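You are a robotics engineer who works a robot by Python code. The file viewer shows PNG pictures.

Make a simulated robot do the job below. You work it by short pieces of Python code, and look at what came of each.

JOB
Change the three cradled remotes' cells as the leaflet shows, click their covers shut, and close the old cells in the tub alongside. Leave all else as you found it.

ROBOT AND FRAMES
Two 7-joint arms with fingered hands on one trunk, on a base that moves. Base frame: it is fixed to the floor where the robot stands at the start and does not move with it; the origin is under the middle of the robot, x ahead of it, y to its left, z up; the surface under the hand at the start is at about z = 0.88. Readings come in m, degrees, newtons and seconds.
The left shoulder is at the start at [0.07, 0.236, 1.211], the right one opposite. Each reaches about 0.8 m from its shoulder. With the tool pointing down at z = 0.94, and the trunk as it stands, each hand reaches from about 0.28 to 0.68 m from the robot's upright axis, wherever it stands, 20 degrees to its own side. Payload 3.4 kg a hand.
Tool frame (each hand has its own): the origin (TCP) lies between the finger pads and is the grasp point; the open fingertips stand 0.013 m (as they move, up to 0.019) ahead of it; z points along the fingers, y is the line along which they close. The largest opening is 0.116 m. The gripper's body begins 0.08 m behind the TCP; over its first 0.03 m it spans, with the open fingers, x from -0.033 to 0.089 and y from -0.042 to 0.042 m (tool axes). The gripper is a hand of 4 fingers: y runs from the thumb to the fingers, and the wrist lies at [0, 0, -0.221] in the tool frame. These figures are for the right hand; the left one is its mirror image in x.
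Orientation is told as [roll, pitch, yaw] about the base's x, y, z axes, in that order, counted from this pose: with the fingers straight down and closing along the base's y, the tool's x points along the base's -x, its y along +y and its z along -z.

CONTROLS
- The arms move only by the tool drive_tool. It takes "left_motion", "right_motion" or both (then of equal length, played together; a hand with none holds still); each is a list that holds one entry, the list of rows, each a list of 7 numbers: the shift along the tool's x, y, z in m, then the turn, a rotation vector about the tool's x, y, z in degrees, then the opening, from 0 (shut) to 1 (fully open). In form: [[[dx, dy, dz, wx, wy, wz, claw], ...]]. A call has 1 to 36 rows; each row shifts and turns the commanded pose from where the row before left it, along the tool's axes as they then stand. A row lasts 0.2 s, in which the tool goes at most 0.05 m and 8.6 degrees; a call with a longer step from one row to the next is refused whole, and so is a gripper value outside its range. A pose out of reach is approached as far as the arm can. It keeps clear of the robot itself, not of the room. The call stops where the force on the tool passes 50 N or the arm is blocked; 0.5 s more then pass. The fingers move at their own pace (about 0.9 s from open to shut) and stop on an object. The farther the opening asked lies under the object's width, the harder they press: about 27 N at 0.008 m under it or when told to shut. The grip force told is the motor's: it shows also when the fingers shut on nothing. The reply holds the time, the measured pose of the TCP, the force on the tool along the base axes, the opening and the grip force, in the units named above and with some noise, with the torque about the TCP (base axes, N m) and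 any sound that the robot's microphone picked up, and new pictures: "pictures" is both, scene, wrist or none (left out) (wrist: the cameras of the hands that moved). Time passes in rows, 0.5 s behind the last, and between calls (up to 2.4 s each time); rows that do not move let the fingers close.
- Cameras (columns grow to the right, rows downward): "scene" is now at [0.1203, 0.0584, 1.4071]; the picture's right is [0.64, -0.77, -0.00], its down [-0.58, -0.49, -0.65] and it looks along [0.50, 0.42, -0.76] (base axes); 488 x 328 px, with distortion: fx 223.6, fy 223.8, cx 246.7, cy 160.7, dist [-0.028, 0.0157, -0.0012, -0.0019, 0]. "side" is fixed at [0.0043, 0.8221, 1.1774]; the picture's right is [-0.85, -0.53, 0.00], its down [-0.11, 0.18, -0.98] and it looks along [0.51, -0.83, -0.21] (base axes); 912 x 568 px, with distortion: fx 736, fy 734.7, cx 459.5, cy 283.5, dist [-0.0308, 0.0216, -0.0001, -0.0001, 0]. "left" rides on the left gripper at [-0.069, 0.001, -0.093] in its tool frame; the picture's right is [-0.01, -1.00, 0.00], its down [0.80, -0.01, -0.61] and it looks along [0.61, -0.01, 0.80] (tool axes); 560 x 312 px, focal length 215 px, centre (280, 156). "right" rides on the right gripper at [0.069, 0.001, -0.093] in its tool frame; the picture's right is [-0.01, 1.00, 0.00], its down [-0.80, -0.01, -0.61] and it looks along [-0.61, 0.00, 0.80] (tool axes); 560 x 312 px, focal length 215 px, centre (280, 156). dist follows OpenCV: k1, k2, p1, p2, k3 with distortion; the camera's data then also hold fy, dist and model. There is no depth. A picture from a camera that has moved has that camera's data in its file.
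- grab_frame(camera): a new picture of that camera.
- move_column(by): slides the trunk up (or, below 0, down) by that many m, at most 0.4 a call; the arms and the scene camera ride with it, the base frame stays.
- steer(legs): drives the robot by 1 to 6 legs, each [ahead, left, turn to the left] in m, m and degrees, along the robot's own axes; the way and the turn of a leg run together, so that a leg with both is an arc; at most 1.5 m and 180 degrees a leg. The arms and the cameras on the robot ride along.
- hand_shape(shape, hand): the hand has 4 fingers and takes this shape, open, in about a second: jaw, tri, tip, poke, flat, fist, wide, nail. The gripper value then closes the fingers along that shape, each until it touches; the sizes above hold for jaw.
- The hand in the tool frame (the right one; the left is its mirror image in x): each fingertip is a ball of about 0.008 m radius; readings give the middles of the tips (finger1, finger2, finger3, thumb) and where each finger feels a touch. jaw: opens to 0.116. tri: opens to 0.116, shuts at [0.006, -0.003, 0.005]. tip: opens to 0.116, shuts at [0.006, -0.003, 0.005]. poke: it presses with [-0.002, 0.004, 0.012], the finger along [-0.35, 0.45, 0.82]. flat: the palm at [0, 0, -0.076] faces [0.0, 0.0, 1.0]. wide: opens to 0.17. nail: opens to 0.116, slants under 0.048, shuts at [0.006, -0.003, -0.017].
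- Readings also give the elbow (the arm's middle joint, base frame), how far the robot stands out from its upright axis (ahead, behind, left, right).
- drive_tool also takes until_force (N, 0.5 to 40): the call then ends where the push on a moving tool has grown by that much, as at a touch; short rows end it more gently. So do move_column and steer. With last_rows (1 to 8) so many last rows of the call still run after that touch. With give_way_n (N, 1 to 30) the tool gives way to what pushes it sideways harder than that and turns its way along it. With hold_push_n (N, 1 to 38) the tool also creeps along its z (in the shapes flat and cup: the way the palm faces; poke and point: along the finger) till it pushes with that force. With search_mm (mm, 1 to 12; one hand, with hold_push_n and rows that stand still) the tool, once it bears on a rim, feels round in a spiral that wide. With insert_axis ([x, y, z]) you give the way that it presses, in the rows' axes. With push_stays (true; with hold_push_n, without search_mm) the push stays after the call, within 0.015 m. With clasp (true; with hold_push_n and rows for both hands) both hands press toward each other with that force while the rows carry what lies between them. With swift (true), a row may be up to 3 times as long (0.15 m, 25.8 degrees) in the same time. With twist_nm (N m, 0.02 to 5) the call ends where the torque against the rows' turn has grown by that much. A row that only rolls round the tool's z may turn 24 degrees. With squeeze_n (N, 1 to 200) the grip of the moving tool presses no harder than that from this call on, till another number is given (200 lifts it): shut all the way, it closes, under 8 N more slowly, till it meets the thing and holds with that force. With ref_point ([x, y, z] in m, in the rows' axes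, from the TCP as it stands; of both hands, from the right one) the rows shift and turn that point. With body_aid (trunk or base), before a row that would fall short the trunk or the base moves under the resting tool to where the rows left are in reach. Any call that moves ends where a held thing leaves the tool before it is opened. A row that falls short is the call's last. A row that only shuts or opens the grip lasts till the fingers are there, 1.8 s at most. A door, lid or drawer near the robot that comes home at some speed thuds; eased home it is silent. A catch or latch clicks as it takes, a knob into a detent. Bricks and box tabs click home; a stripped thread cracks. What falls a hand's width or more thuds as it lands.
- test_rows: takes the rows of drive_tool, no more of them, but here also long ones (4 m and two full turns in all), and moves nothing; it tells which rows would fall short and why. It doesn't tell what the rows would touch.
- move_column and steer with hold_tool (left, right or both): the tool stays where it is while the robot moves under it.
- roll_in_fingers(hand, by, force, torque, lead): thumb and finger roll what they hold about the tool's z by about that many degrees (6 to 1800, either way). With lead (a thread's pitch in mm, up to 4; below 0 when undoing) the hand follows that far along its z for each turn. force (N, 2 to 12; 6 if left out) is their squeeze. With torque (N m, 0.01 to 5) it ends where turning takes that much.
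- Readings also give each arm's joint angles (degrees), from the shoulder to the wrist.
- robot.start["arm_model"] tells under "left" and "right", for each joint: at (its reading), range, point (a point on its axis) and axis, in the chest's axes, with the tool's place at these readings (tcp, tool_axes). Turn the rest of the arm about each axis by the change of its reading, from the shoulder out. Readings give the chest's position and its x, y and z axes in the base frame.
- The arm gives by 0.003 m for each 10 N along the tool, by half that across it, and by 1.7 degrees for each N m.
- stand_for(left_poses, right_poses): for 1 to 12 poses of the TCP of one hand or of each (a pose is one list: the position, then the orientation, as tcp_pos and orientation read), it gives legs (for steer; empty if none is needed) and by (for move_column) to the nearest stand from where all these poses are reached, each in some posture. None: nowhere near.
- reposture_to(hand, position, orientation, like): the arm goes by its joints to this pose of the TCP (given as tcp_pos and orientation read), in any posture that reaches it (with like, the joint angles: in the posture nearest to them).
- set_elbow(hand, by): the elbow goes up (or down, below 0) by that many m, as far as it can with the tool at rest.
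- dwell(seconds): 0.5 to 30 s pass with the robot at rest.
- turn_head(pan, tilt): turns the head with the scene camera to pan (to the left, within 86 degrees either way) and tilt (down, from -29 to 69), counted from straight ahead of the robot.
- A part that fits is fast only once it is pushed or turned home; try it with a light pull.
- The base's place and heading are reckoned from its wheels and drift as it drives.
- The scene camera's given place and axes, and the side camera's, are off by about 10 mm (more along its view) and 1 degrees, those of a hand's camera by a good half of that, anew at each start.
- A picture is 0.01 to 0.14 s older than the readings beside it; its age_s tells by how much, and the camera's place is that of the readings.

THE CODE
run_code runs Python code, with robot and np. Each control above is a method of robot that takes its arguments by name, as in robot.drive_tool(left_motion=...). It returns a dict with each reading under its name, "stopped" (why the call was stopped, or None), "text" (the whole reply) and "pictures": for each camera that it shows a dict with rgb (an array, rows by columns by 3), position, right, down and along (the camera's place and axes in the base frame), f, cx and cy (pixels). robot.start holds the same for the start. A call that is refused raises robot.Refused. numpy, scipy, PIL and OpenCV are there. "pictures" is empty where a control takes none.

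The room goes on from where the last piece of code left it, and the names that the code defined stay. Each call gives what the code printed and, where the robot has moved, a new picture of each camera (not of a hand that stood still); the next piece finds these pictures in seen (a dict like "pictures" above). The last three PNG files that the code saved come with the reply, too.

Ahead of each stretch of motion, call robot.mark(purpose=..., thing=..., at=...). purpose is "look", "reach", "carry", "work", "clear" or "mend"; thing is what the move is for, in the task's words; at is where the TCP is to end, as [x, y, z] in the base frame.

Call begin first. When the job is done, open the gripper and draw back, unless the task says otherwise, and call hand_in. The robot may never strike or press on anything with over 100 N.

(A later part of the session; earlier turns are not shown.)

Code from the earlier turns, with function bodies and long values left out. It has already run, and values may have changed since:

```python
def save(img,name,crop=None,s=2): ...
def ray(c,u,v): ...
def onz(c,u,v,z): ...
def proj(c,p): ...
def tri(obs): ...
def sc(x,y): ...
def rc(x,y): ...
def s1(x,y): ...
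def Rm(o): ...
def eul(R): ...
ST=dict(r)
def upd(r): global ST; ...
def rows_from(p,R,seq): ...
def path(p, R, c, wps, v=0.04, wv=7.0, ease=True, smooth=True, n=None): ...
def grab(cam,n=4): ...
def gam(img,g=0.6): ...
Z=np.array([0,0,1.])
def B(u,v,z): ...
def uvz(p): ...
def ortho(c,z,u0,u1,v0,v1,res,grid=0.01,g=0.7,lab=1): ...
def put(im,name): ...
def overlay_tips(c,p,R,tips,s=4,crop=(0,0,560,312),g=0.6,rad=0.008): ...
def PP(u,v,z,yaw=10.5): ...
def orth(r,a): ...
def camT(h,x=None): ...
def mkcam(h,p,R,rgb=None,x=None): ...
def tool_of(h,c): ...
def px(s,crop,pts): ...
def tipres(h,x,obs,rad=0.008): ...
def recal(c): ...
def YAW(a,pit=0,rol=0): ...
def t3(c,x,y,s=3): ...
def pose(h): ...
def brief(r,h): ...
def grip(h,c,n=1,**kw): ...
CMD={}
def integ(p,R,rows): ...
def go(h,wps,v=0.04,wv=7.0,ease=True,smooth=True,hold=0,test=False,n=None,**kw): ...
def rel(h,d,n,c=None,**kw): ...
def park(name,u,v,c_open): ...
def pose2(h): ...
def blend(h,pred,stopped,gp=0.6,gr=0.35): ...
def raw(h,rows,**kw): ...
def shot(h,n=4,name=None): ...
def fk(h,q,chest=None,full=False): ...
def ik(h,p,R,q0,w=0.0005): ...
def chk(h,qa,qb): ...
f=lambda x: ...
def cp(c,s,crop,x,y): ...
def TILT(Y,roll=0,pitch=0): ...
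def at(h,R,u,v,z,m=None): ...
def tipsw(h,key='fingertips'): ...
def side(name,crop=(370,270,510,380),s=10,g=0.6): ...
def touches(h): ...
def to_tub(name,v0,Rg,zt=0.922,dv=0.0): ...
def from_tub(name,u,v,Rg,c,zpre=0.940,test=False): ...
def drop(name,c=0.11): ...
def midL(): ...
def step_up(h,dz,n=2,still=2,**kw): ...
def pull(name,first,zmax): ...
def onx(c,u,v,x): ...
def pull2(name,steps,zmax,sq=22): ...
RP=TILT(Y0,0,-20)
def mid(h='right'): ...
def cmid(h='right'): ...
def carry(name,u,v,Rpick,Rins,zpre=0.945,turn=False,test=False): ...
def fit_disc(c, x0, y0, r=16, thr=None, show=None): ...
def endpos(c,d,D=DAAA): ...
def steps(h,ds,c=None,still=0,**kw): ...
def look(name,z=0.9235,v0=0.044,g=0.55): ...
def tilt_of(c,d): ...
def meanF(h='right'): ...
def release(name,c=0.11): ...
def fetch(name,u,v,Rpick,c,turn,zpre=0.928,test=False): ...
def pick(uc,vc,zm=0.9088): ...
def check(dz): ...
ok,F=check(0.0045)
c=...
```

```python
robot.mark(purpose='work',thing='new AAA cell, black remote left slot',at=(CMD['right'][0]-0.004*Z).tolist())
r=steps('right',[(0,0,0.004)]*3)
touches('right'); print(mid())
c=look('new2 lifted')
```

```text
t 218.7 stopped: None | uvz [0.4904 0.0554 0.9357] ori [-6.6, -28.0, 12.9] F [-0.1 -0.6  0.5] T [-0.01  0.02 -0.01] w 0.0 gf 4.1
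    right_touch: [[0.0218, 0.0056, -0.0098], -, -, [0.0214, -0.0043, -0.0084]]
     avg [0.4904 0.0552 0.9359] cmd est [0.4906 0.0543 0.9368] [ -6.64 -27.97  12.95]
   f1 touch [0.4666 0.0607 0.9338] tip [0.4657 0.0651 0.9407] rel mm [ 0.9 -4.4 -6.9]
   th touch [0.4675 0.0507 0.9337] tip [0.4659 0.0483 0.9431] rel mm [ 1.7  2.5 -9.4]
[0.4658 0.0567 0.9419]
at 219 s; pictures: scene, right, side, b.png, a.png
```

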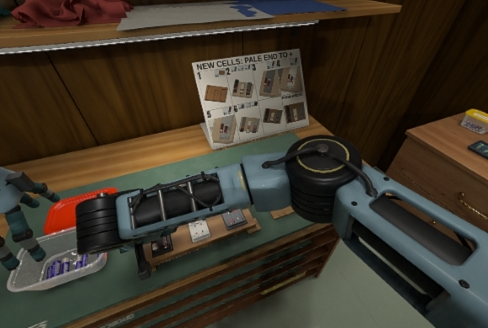

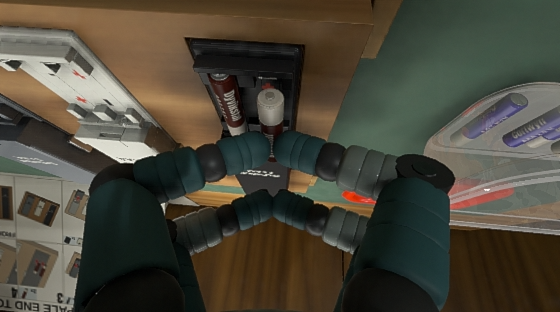

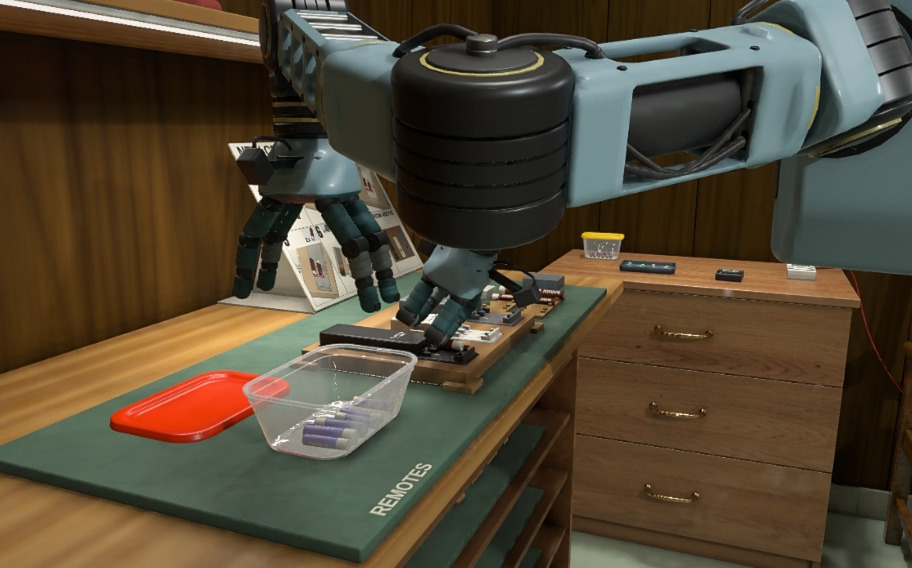

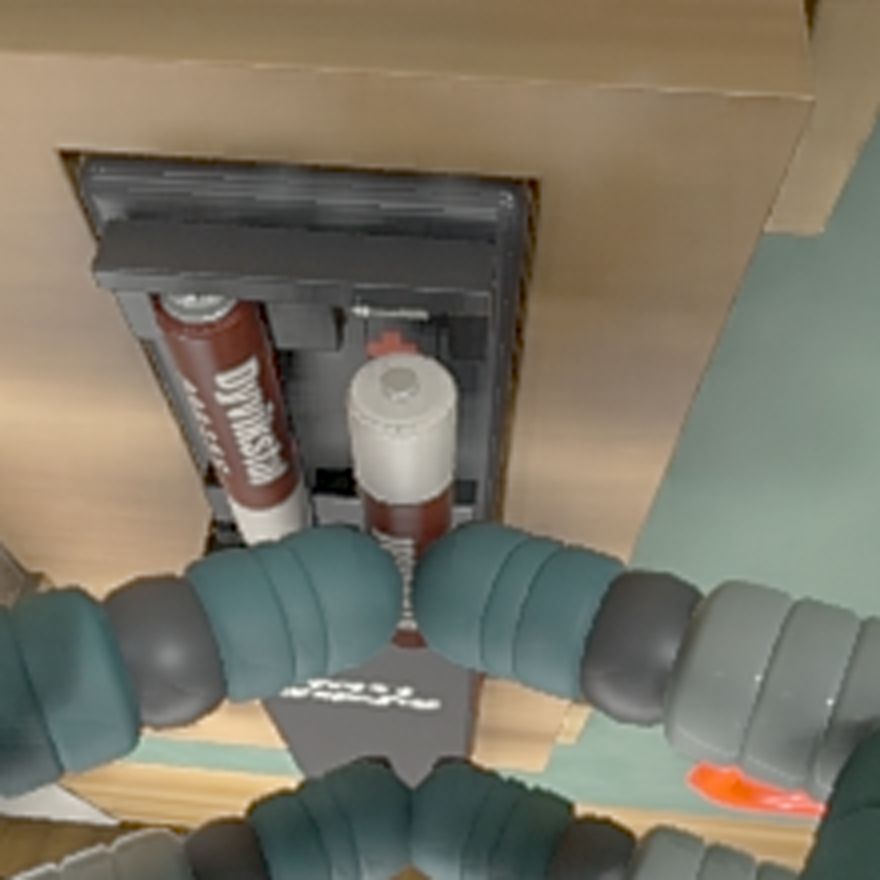

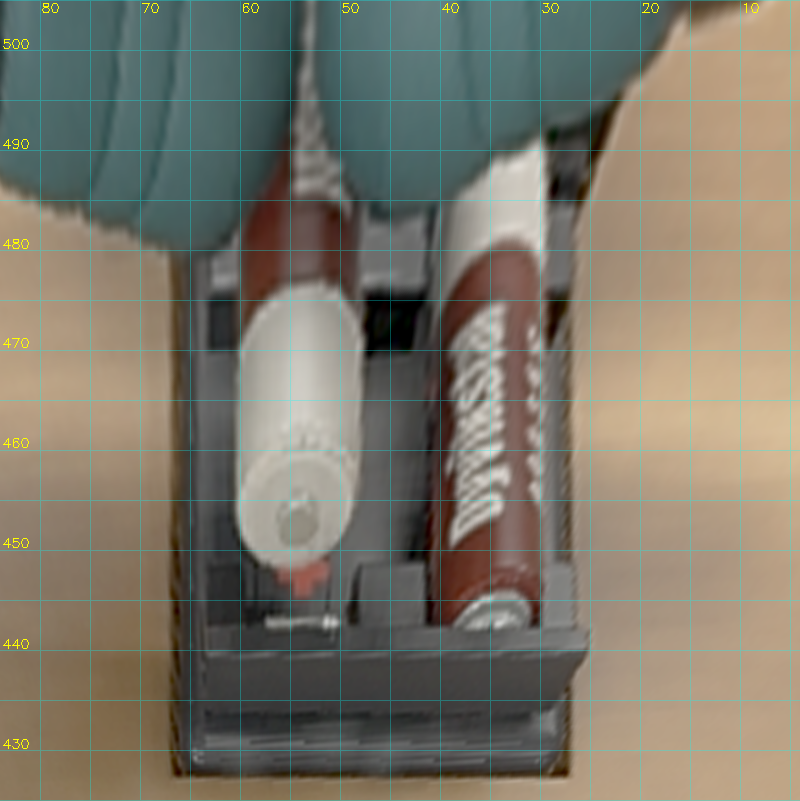

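```python
r=steps('right',[(0,-0.0004,-0.004),(0,0,-0.004),(0,0,-0.003),(0,0,-0.002),(0,0,-0.0018),(0,0,-0.0015)],until_force=16)
touches('right'); print(mid())
c=look('new2 pressed 2')
```

```text
t 220.6 stopped: None | uvz [0.4913 0.0545 0.9228] ori [-6.6, -28.0, 12.9] F [ 2.1 -3.7  7.6] T [-0.04  0.19  0.06] w 0.0 gf 9.4
    right_touch: [[0.0225, 0.0047, -0.0096], -, -, [0.0222, -0.0045, -0.0094]]
    heard: snap
     avg [0.4914 0.054  0.9238] cmd est [0.4906 0.0539 0.9205] [ -6.64 -27.97  12.95]
   f1 touch [0.4671 0.0585 0.9212] tip [0.466  0.0633 0.9295] rel mm [ 1.  -4.8 -8.3]
   th touch [0.4674 0.0494 0.9221] tip [0.4656 0.0468 0.9313] rel mm [ 1.8  2.6 -9.2]
[0.4658 0.055  0.9304]
at 221 s; pictures: scene, right, side, b.png, a.png
```

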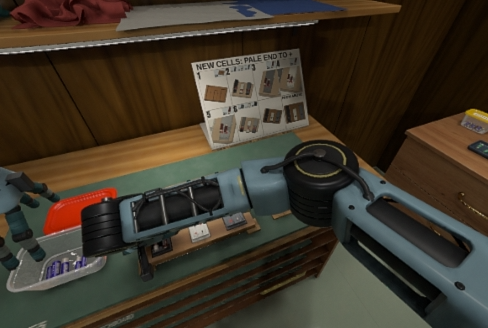

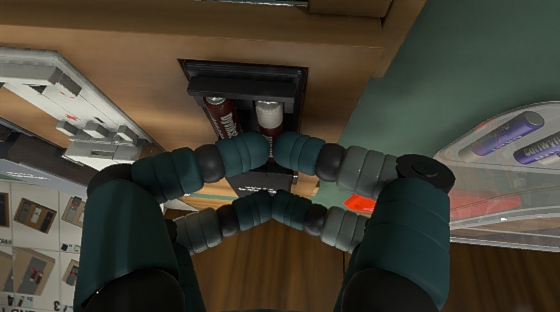

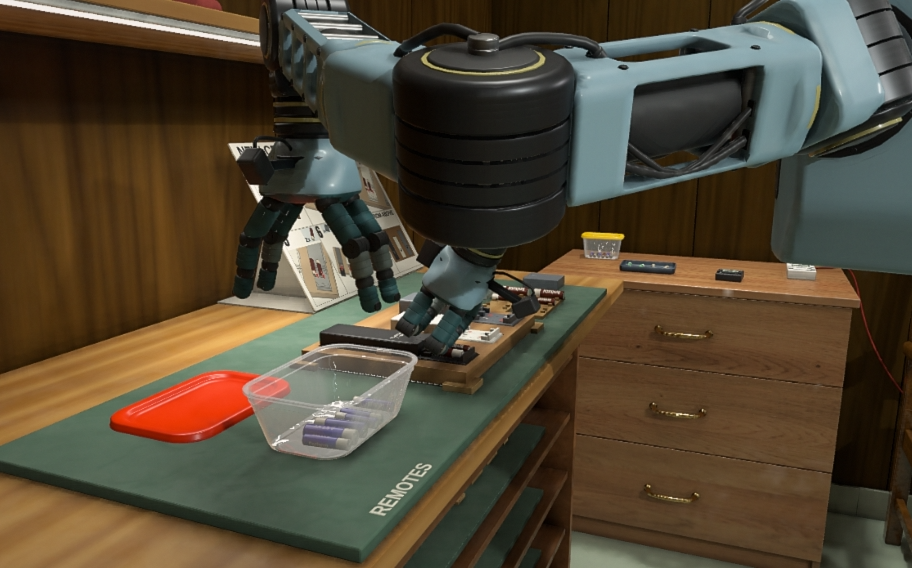

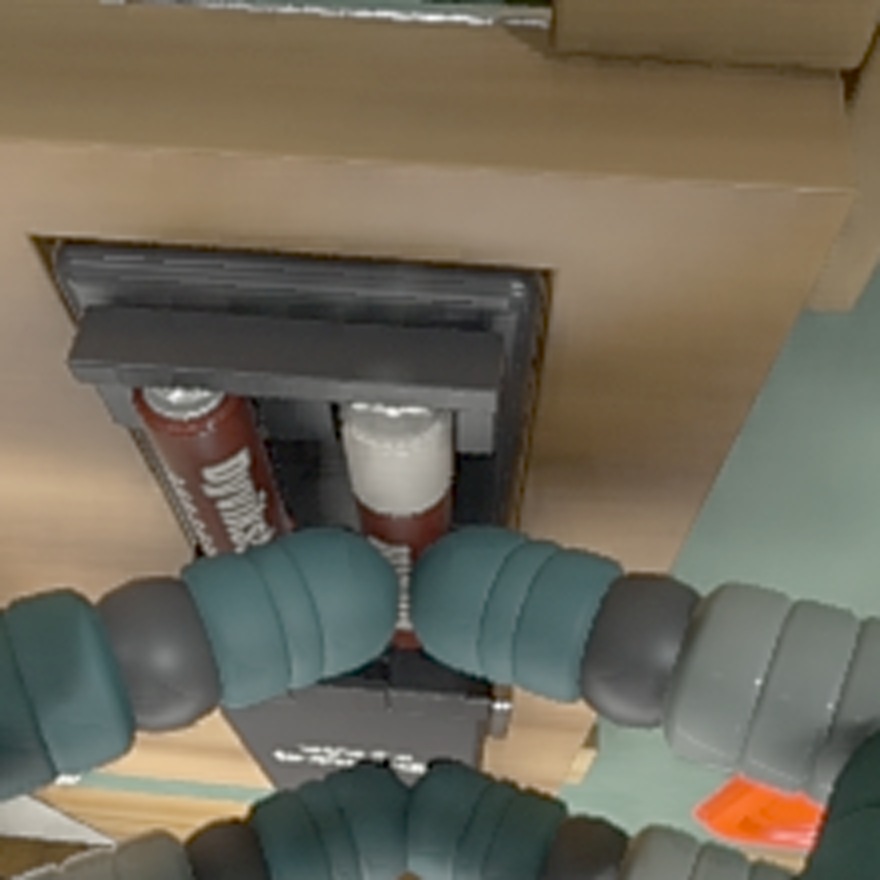

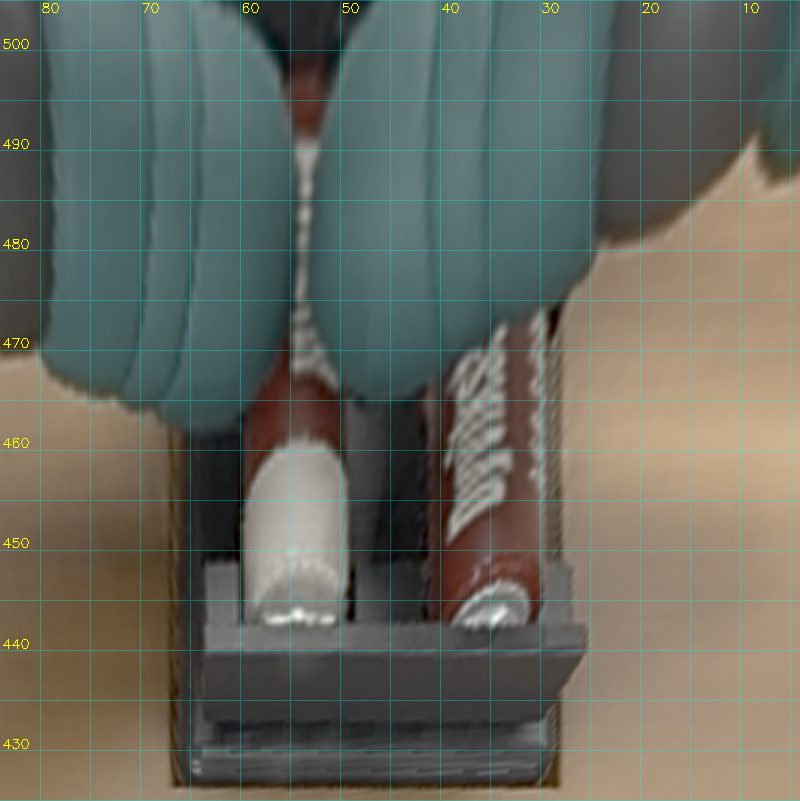

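```python
r=steps('right',[(0.0003,-0.0006,0.002),(0,0,0.0013)],still=3); print(meanF(),mid())
```

```text
t 222.1 stopped: None | uvz [0.4912 0.0545 0.9233] ori [-6.6, -28.0, 13.0] F [-0.8 -1.7  0.4] T [-0.02  0.01  0.04] w 0.0 gf 9.7
    right_touch: [[0.0222, 0.0055, -0.0099], -, -, [0.0221, -0.0049, -0.0088]]
     avg [0.4907 0.0539 0.9237] cmd est [0.4908 0.0535 0.9238] [ -6.62 -27.97  12.96]
[ 0.37 -1.95  0.76] [0.4654 0.0542 0.9296]
at 222 s; pictures: scene, side
```

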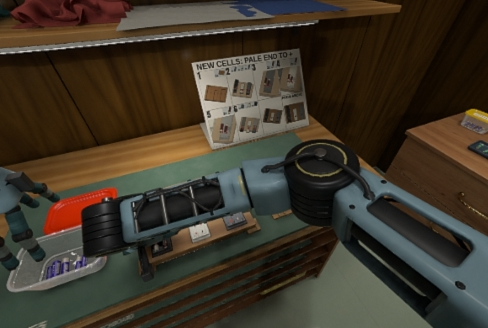

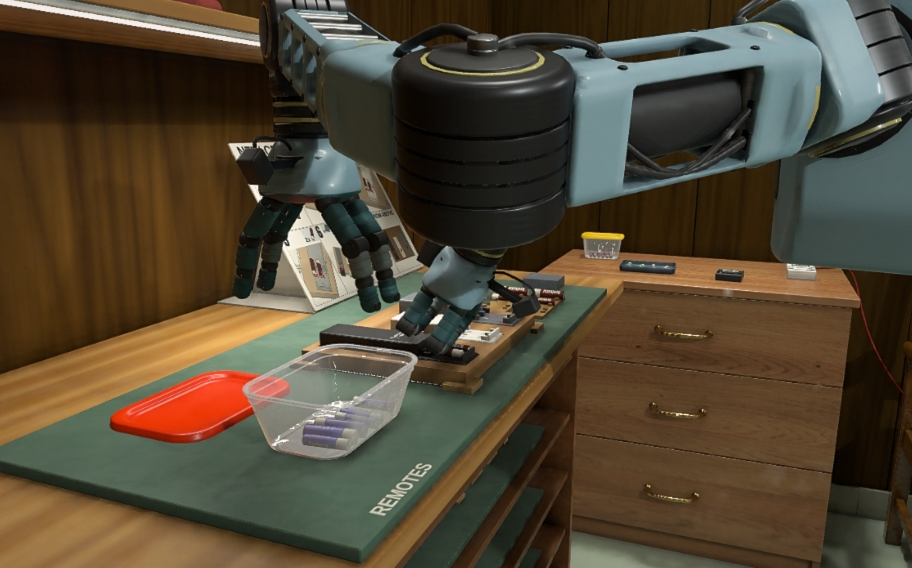

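```python
r=steps('right',[(0,-0.0003,0.001)],still=3); print(meanF(),mid())
```

```text
t 223.0 stopped: None | uvz [0.4904 0.0545 0.925 ] ori [-6.6, -28.1, 13.0] F [-0.  -0.6 -1.1] T [ 0.01 -0.    0.05] w 0.0 gf 4.5
    right_touch: [[0.0225, 0.0056, -0.0105], -, -, [0.0222, -0.0045, -0.0097]]
    heard: pop
     avg [0.4902 0.0541 0.9247] cmd est [0.4906 0.0536 0.9248] [ -6.61 -27.99  12.97]
[ 0.28 -0.78 -0.01] [0.4649 0.0544 0.9306]
at 223 s; pictures: scene, side
```

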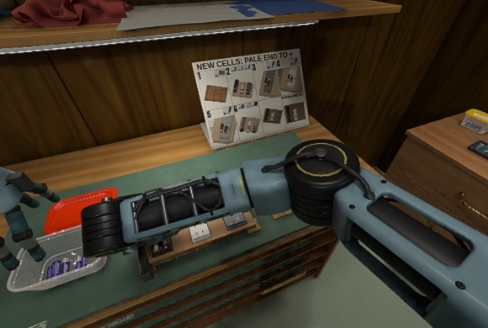

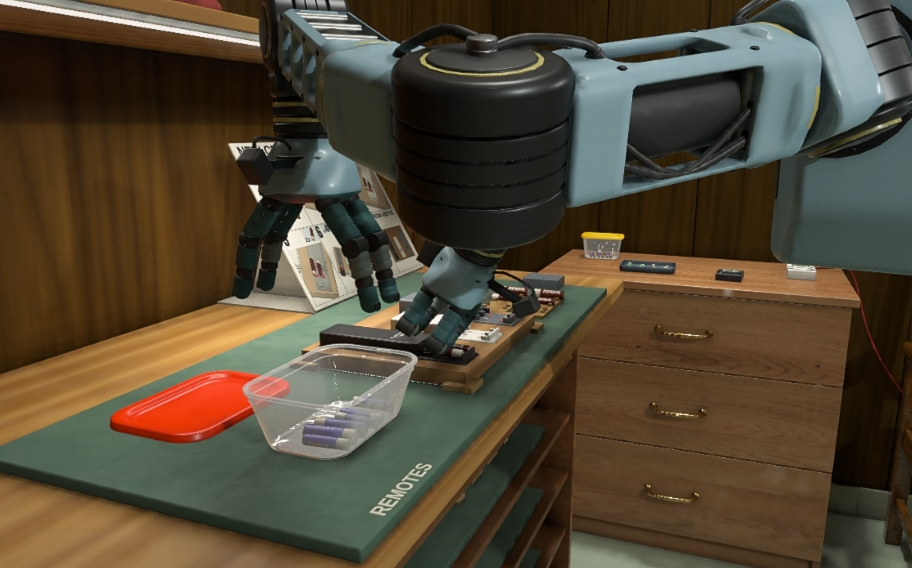

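```python
r=steps('right',[(0,0,0.0035)]*3+[(0,0,0),(0,-0.0003,-0.004),(0,0,-0.004),(0,0,-0.003),(0,0,-0.002),(0,0,-0.0018),(0,0,-0.0012)],still=2)
touches('right'); print(meanF(),mid())
c=look('new2 pressed 3')
```

```text
t 224.2 stopped: stopped in row 4 (right hand): the held thing left the tool; the commanded pose is now the measured one | uvz [0.4906 0.0531 0.9314] ori [-6.6, -28.1, 12.9] F [0.4 0.  0.1] T [-0.03 -0.   -0.04] w 0.0 gf 7.3
    heard: snap
    stopped in row 4 (right hand): the held thing left the tool; the commanded pose is now the measured one
     avg [0.4908 0.0535 0.9321] cmd est [0.4908 0.0535 0.9321] [ -6.61 -28.02  12.95]
no touch
None [0.4655 0.054  0.9387]
at 224 s; pictures: scene, right, side, b.png, a.png
```

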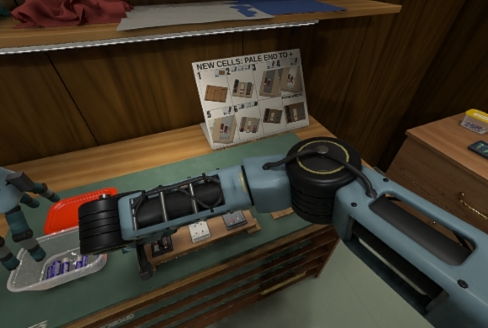

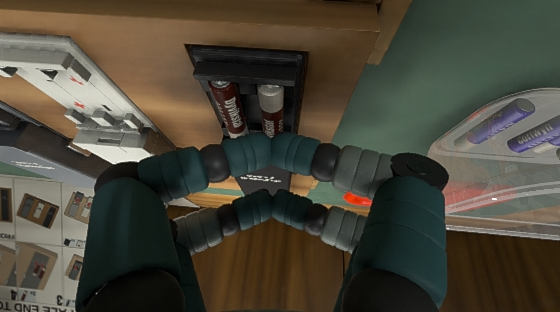

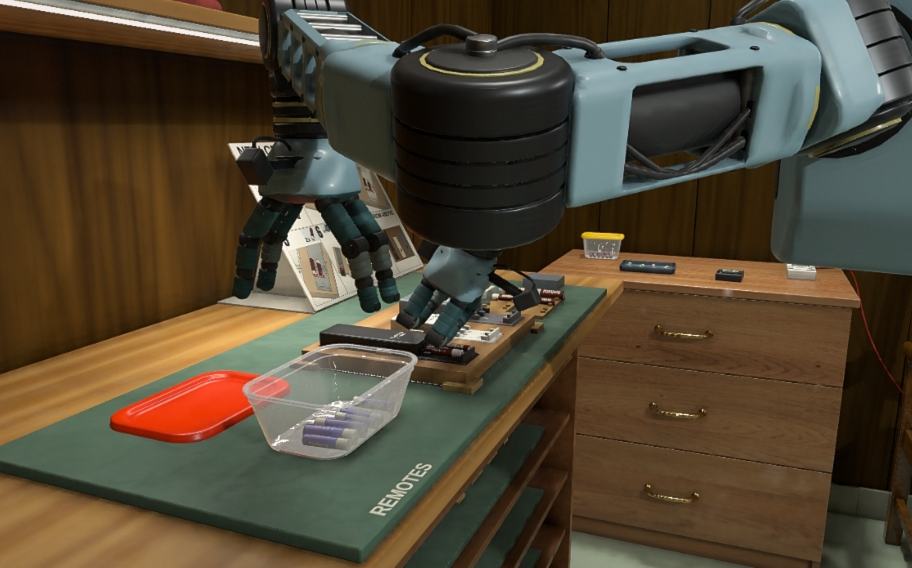

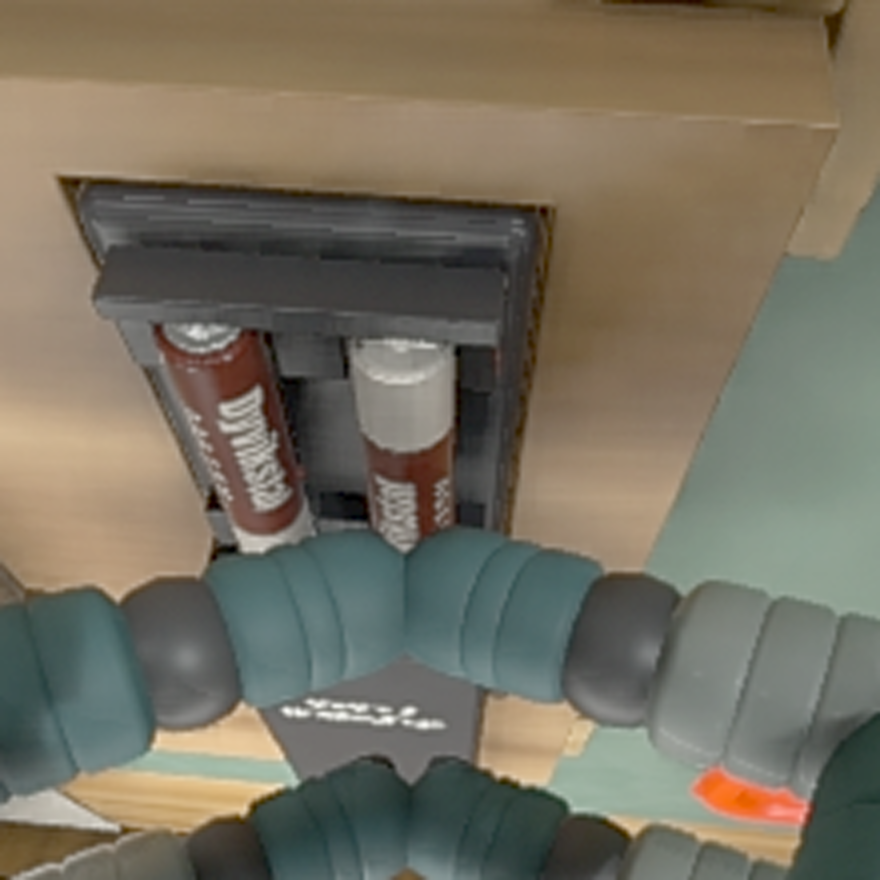

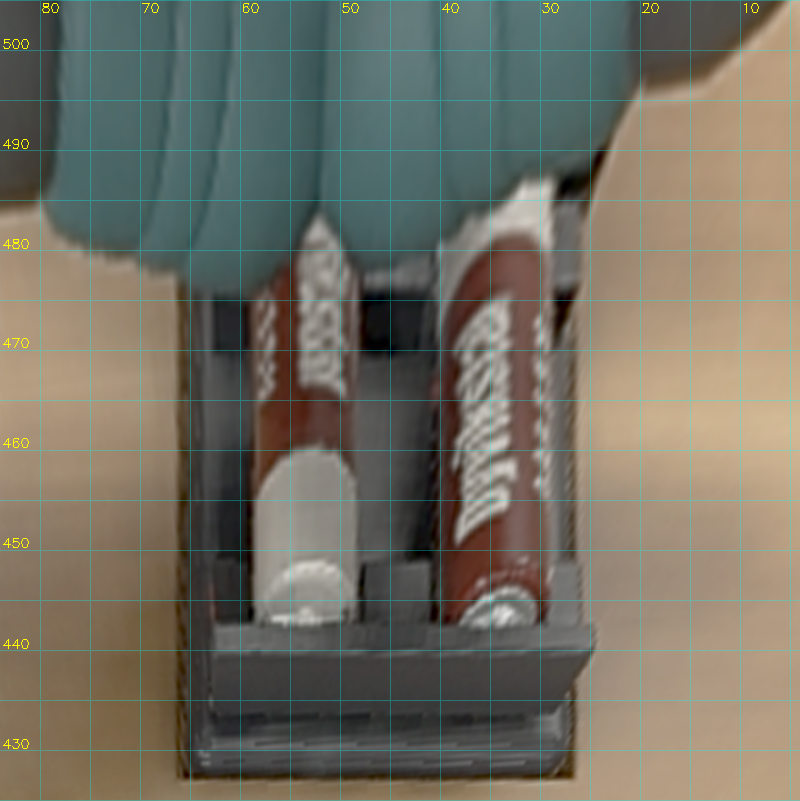

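```python
robot.mark(purpose='mend',thing='new AAA cell, black remote left slot',at=(CMD['right'][0]-0.009*Z).tolist())
r=steps('right',[(0,0,-0.001),(0,0,-0.003),(0,0,-0.003),(0,0,-0.002)],c=0.055); touches('right'); print(mid())
r=grip('right',0.0,n=3); touches('right'); print(meanF(),mid())
c=look('new2 regrip')
```

```text
t 225.3 stopped: None | uvz [0.4916 0.0532 0.9227] ori [-6.6, -28.1, 12.9] F [-0.4  0.4  0.7] T [-0.01  0.01 -0.02] w 0.0055 gf 0.0
    right_touch: [-, -, -, [0.0226, -0.015, -0.0117]]
     avg [0.4914 0.0535 0.9238] cmd est [0.491  0.0535 0.9234] [ -6.6  -28.02  12.94]
   th touch [0.4659 0.0385 0.925 ] tip [0.4654 0.0435 0.9311] rel mm [ 0.5 -5.  -6.2]
[0.4661 0.0543 0.9292]
t 226.6 stopped: None | uvz [0.4913 0.053  0.9229] ori [-6.6, -27.9, 12.9] F [-0.3 -1.7  0.7] T [-0.    0.05  0.02] w 0.0 gf 4.9
    right_touch: [[0.0212, 0.0044, -0.0097], -, -, [0.0206, -0.0036, -0.0102]]
     avg [0.4912 0.0533 0.924 ] cmd est [0.4911 0.0534 0.9235] [ -6.6  -28.    12.93]
   f1 touch [0.4679 0.0575 0.9221] tip [0.4662 0.0633 0.929 ] rel mm [ 1.7 -5.7 -6.9]
   th touch [0.4682 0.0497 0.9236] tip [0.4663 0.0461 0.9306] rel mm [ 1.9  3.6 -7. ]
[-0.16 -0.42  0.83] [0.4662 0.0547 0.9298]
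at 227 s; pictures: scene, right, side, b.png, a.png
```

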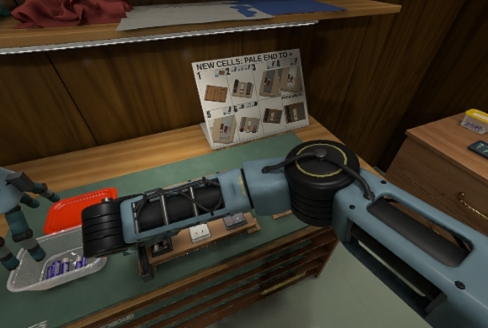

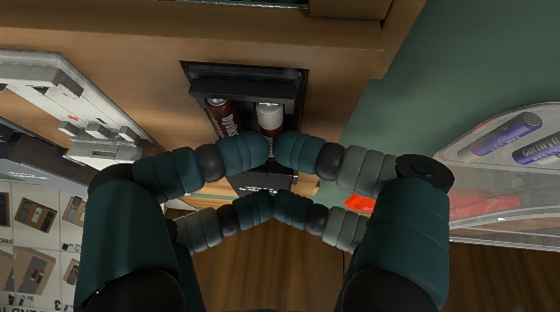

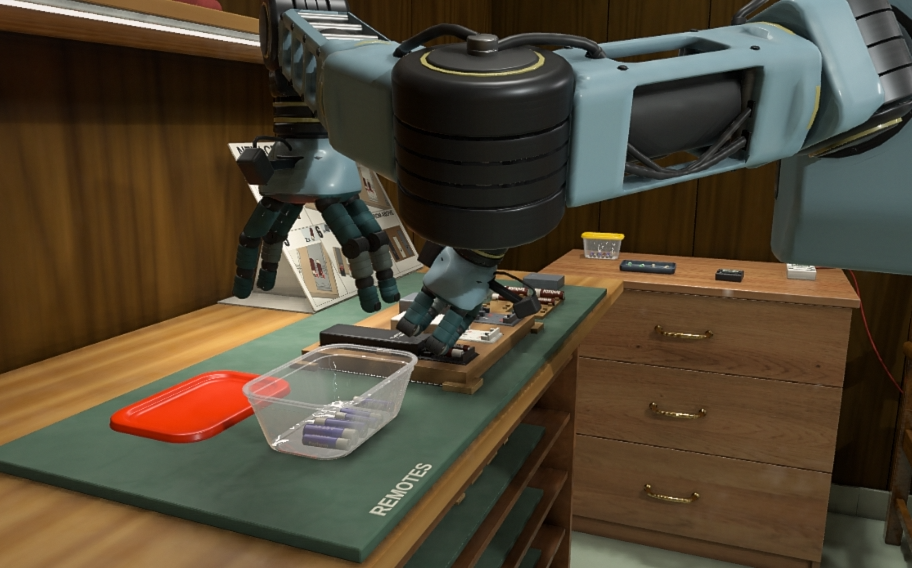

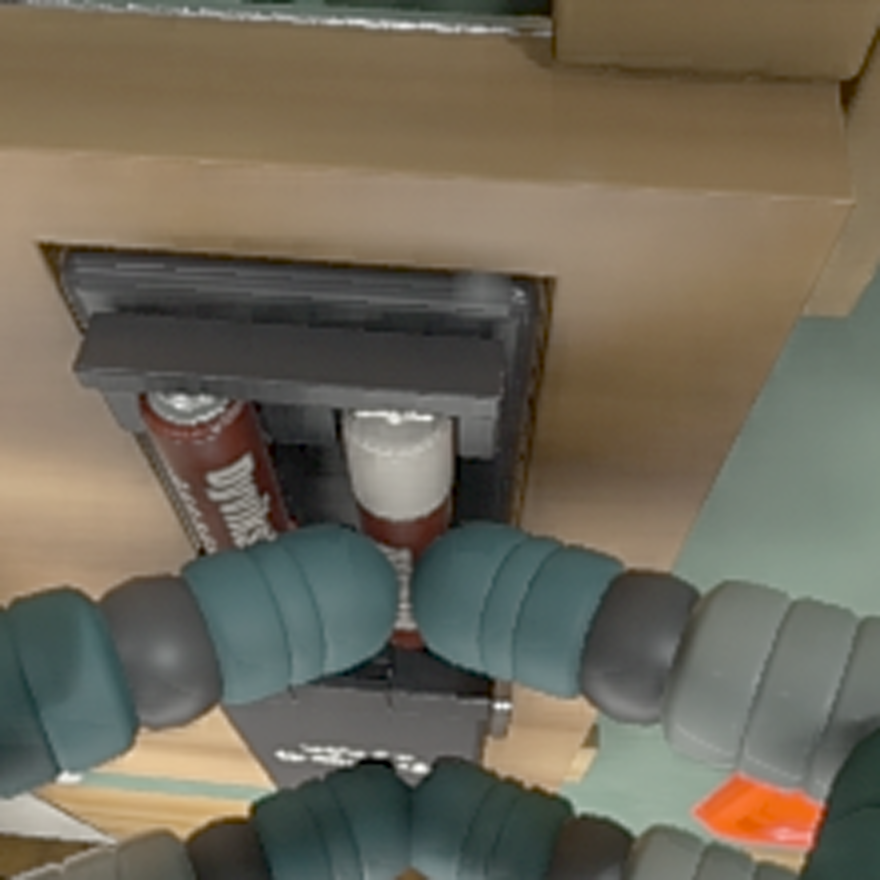

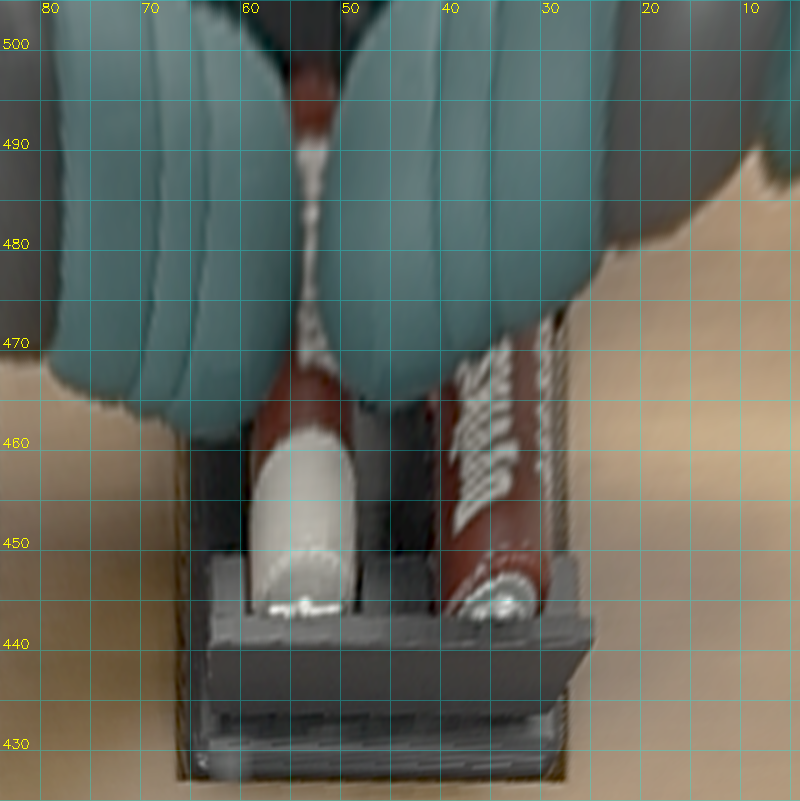

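```python
robot.mark(purpose='work',thing='new AAA cell, black remote left slot',at=(CMD['right'][0]+0.001*Z).tolist())
r=steps('right',[(0,0,0.0009)],still=3); print(meanF(),mid())
```

```text
t 227.5 stopped: None | uvz [0.4913 0.0531 0.9229] ori [-6.6, -27.9, 13.0] F [ 0.2 -1.4  0.5] T [0.02 0.03 0.01] w 0.0 gf 4.4
    right_touch: [[0.0212, 0.0048, -0.0099], -, -, [0.021, -0.0052, -0.0093]]
     avg [0.4912 0.0534 0.924 ] cmd est [0.4911 0.0534 0.9243] [ -6.59 -27.97  12.95]
[-0.38 -1.61  0.77] [0.4663 0.0547 0.9298]
at 228 s; pictures: scene, side
```

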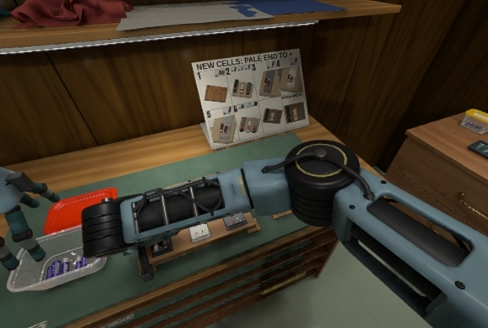

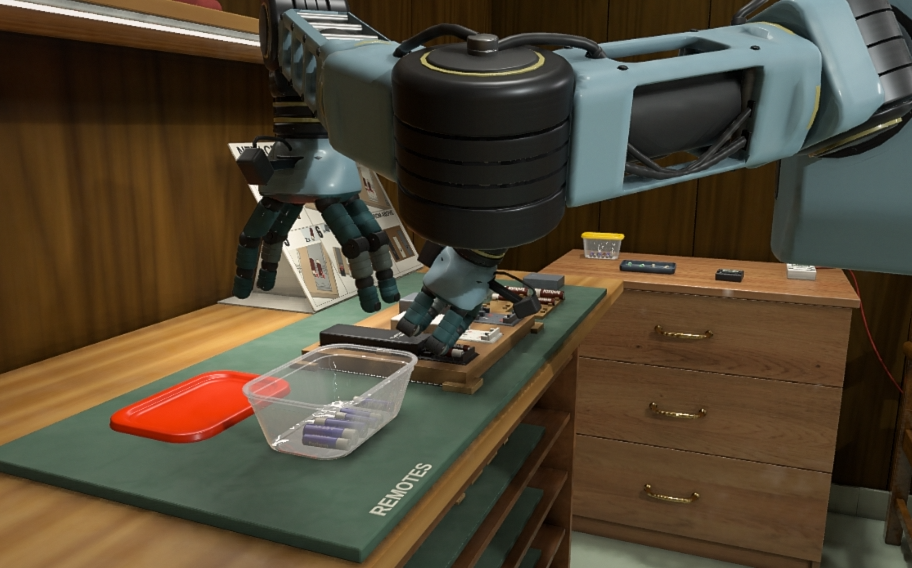

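```python
r=steps('right',[(0,0,0.0007)],still=3); print(meanF(),mid())
```

```text
t 228.4 stopped: None | uvz [0.4913 0.0531 0.923 ] ori [-6.6, -28.0, 12.9] F [-0.3 -1.2 -0.5] T [ 0.01 -0.    0.08] w 0.0 gf 4.7
    right_touch: [[0.0202, 0.0052, -0.0096], -, -, [0.0212, -0.0055, -0.0104]]
     avg [0.4912 0.0534 0.9241] cmd est [0.4911 0.0534 0.9246] [ -6.59 -27.97  12.95]
[-0.01 -1.39 -0.51] [0.4662 0.0548 0.9299]
at 228 s; pictures: scene, side
```

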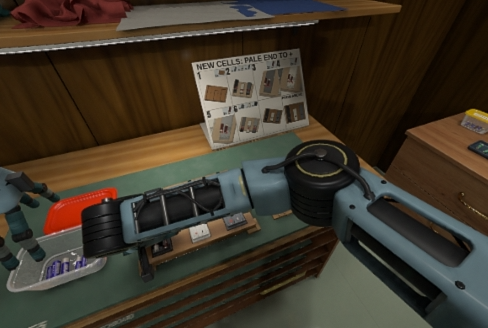

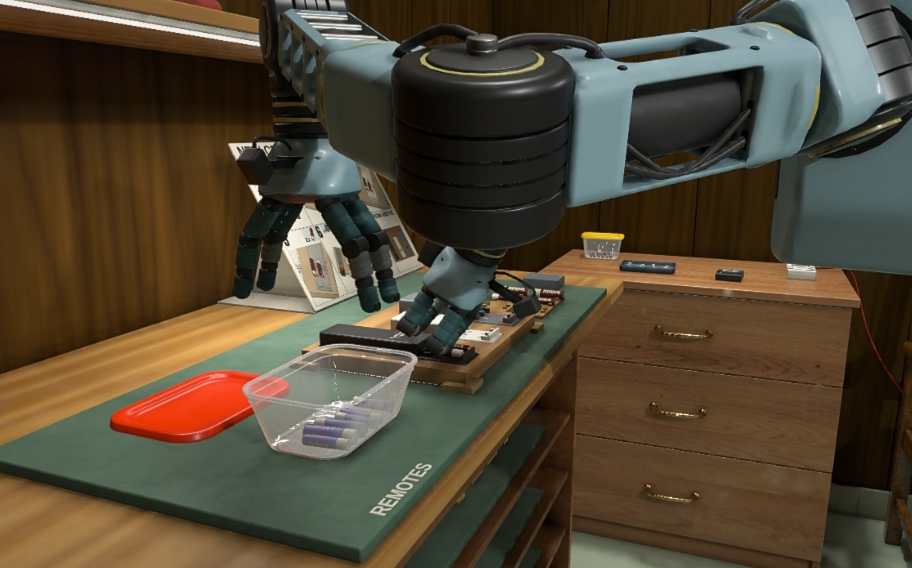

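```python
r=steps('right',[(0,0,0.0004)],still=3); print(meanF(),mid())
```

```text
t 229.3 stopped: None | uvz [0.4906 0.0551 0.9246] ori [-6.6, -28.0, 12.8] F [ 0.8 -0.3 -1.4] T [0. 0. 0.] w 0.0 gf 4.4
    right_touch: [[0.0215, 0.005, -0.0104], -, -, [0.0227, -0.0044, -0.0105]]
    heard: pop
     avg [0.49   0.054  0.9245] cmd est [0.4907 0.0536 0.9248] [ -6.59 -27.99  12.92]
[-0.32 -0.4   0.04] [0.4651 0.0554 0.9304]
at 229 s; pictures: scene, side
```

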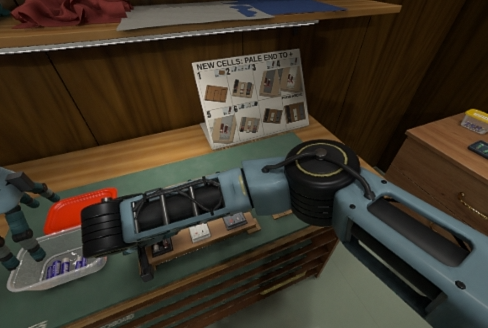

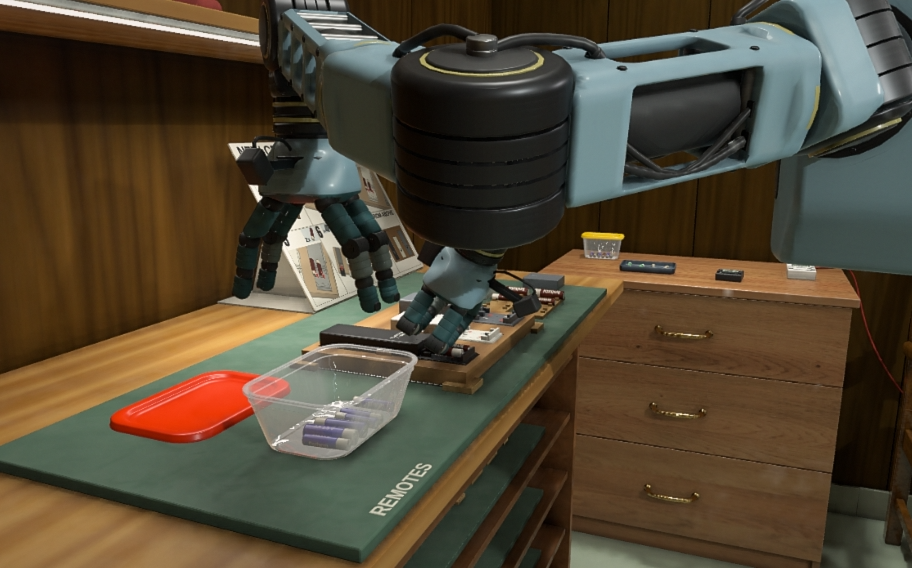

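```python
r=steps('right',[(0,0,0.0035)]*3+[(0,0,0),(0,0,-0.004),(0,0,-0.004),(0,0,-0.003),(0,0,-0.002),(0,0,-0.002),(0,0,-0.002)],still=2)
touches('right'); print(meanF(),mid())
c=look('new2 pressed 4')
```

```text
t 231.8 stopped: None | uvz [0.4902 0.0536 0.9234] ori [-6.4, -27.9, 12.9] F [ 1.7 -0.4 11.8] T [ 0.05  0.27 -0.03] w 0.0 gf 10.6
    right_touch: [[0.021, 0.0052, -0.0095], -, -, [0.0213, -0.0038, -0.01]]
    heard: snap
     avg [0.4904 0.053  0.923 ] cmd est [0.4907 0.0536 0.9183] [ -6.59 -27.99  12.92]
   f1 touch [0.4674 0.058  0.921 ] tip [0.4655 0.0629 0.9281] rel mm [ 2.  -4.9 -7.1]
   th touch [0.4669 0.0491 0.9222] tip [0.465  0.0451 0.9319] rel mm [ 1.9  4.  -9.7]
[ 1.43  0.94 10.73] [0.4653 0.054  0.93  ]
at 232 s; pictures: scene, side, b.png, a.png
```

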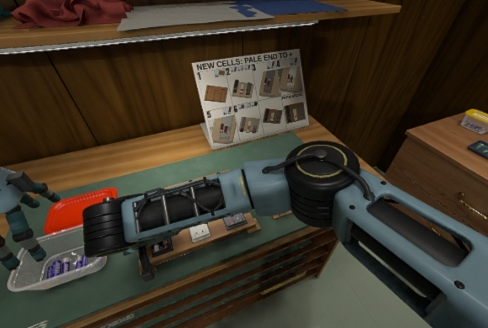

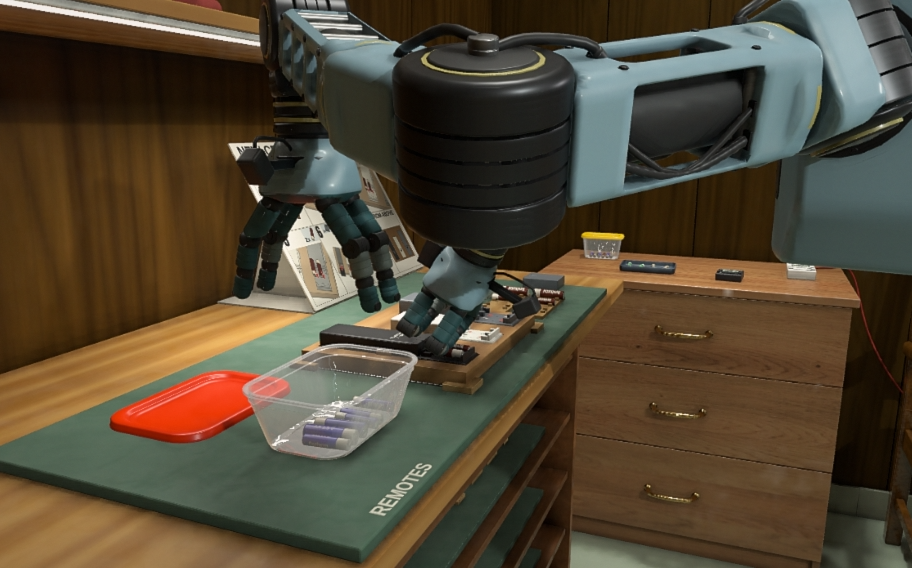

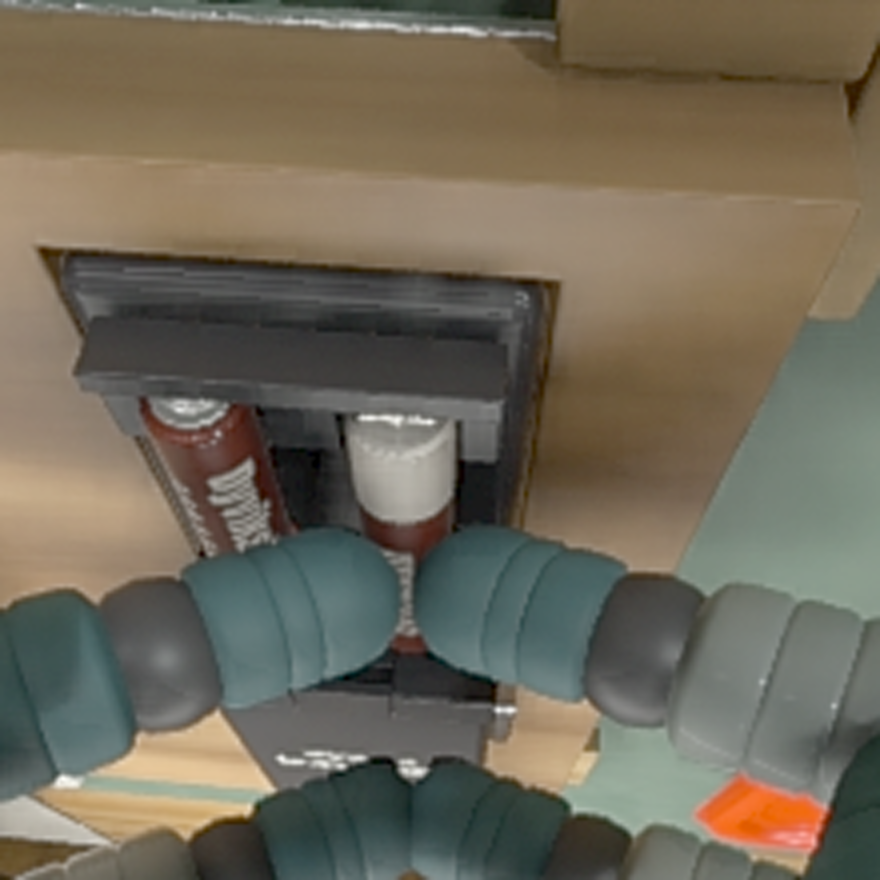

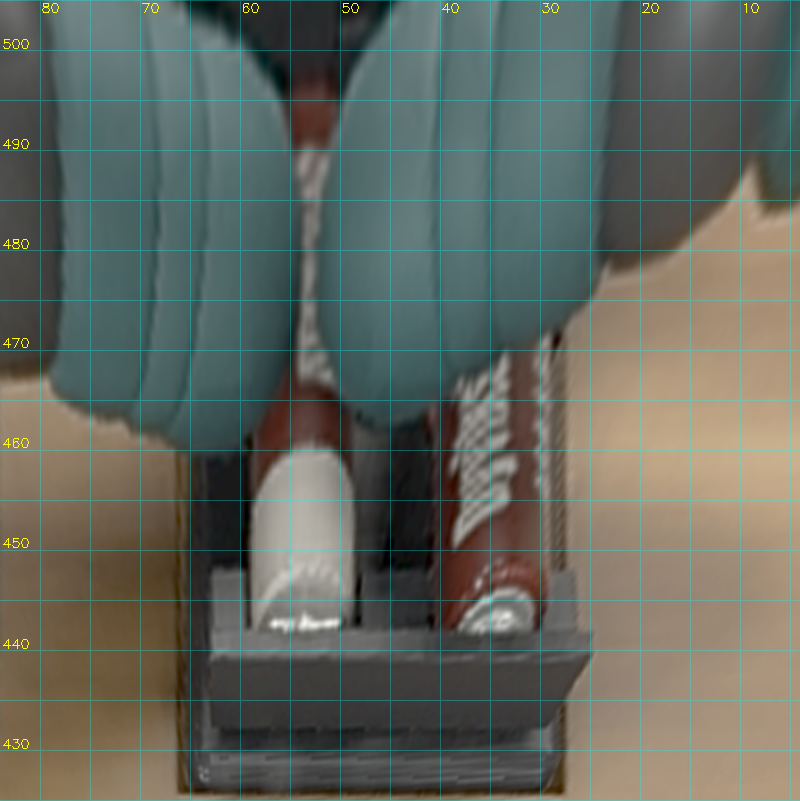

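```python
def release(name,dz,c):
    robot.mark(purpose='clear',thing=name,at=(CMD['right'][0]+0.03*Z).tolist())
    p,R=CMD['right']
    return raw('right',[[*(R.T@B(0,0,dz)),0,0,0,0],[0,0,0,0,0,0,c]])
r=release('new AAA cell, black remote left slot',0.0035,0.06)
if 'pop' not in r['text']:
    r=fetch('new AAA cell for the white remote, right slot',0.5125,-0.3065,RP,0.125,False)
    print(mid(),ST['right_joint angles'])
    N3=c=shot('right',4,'over new3'); save(gam(c,0.7),'b.png',None,2)
    put(ortho(c,0.903,0.475,0.555,-0.345,-0.265,0.0001,0.005,0.7,2),'a.png')
    side('s.png',(380,290,520,380),7)
```

```text
t 233.0 stopped: None | uvz [0.4907 0.0533 0.9223] ori [-6.7, -28.0, 12.9] F [-0.2  2.8  0. ] T [-0.02 -0.01 -0.05] w 0.0063 gf 0.0
    right_touch: [-, -, -, [0.0229, -0.0155, -0.0126]]
    heard: pop
     avg [0.4907 0.053  0.9225] cmd est [0.4907 0.0536 0.9218] [ -6.59 -27.99  12.92]
at 233 s; pictures: scene, right, side
```

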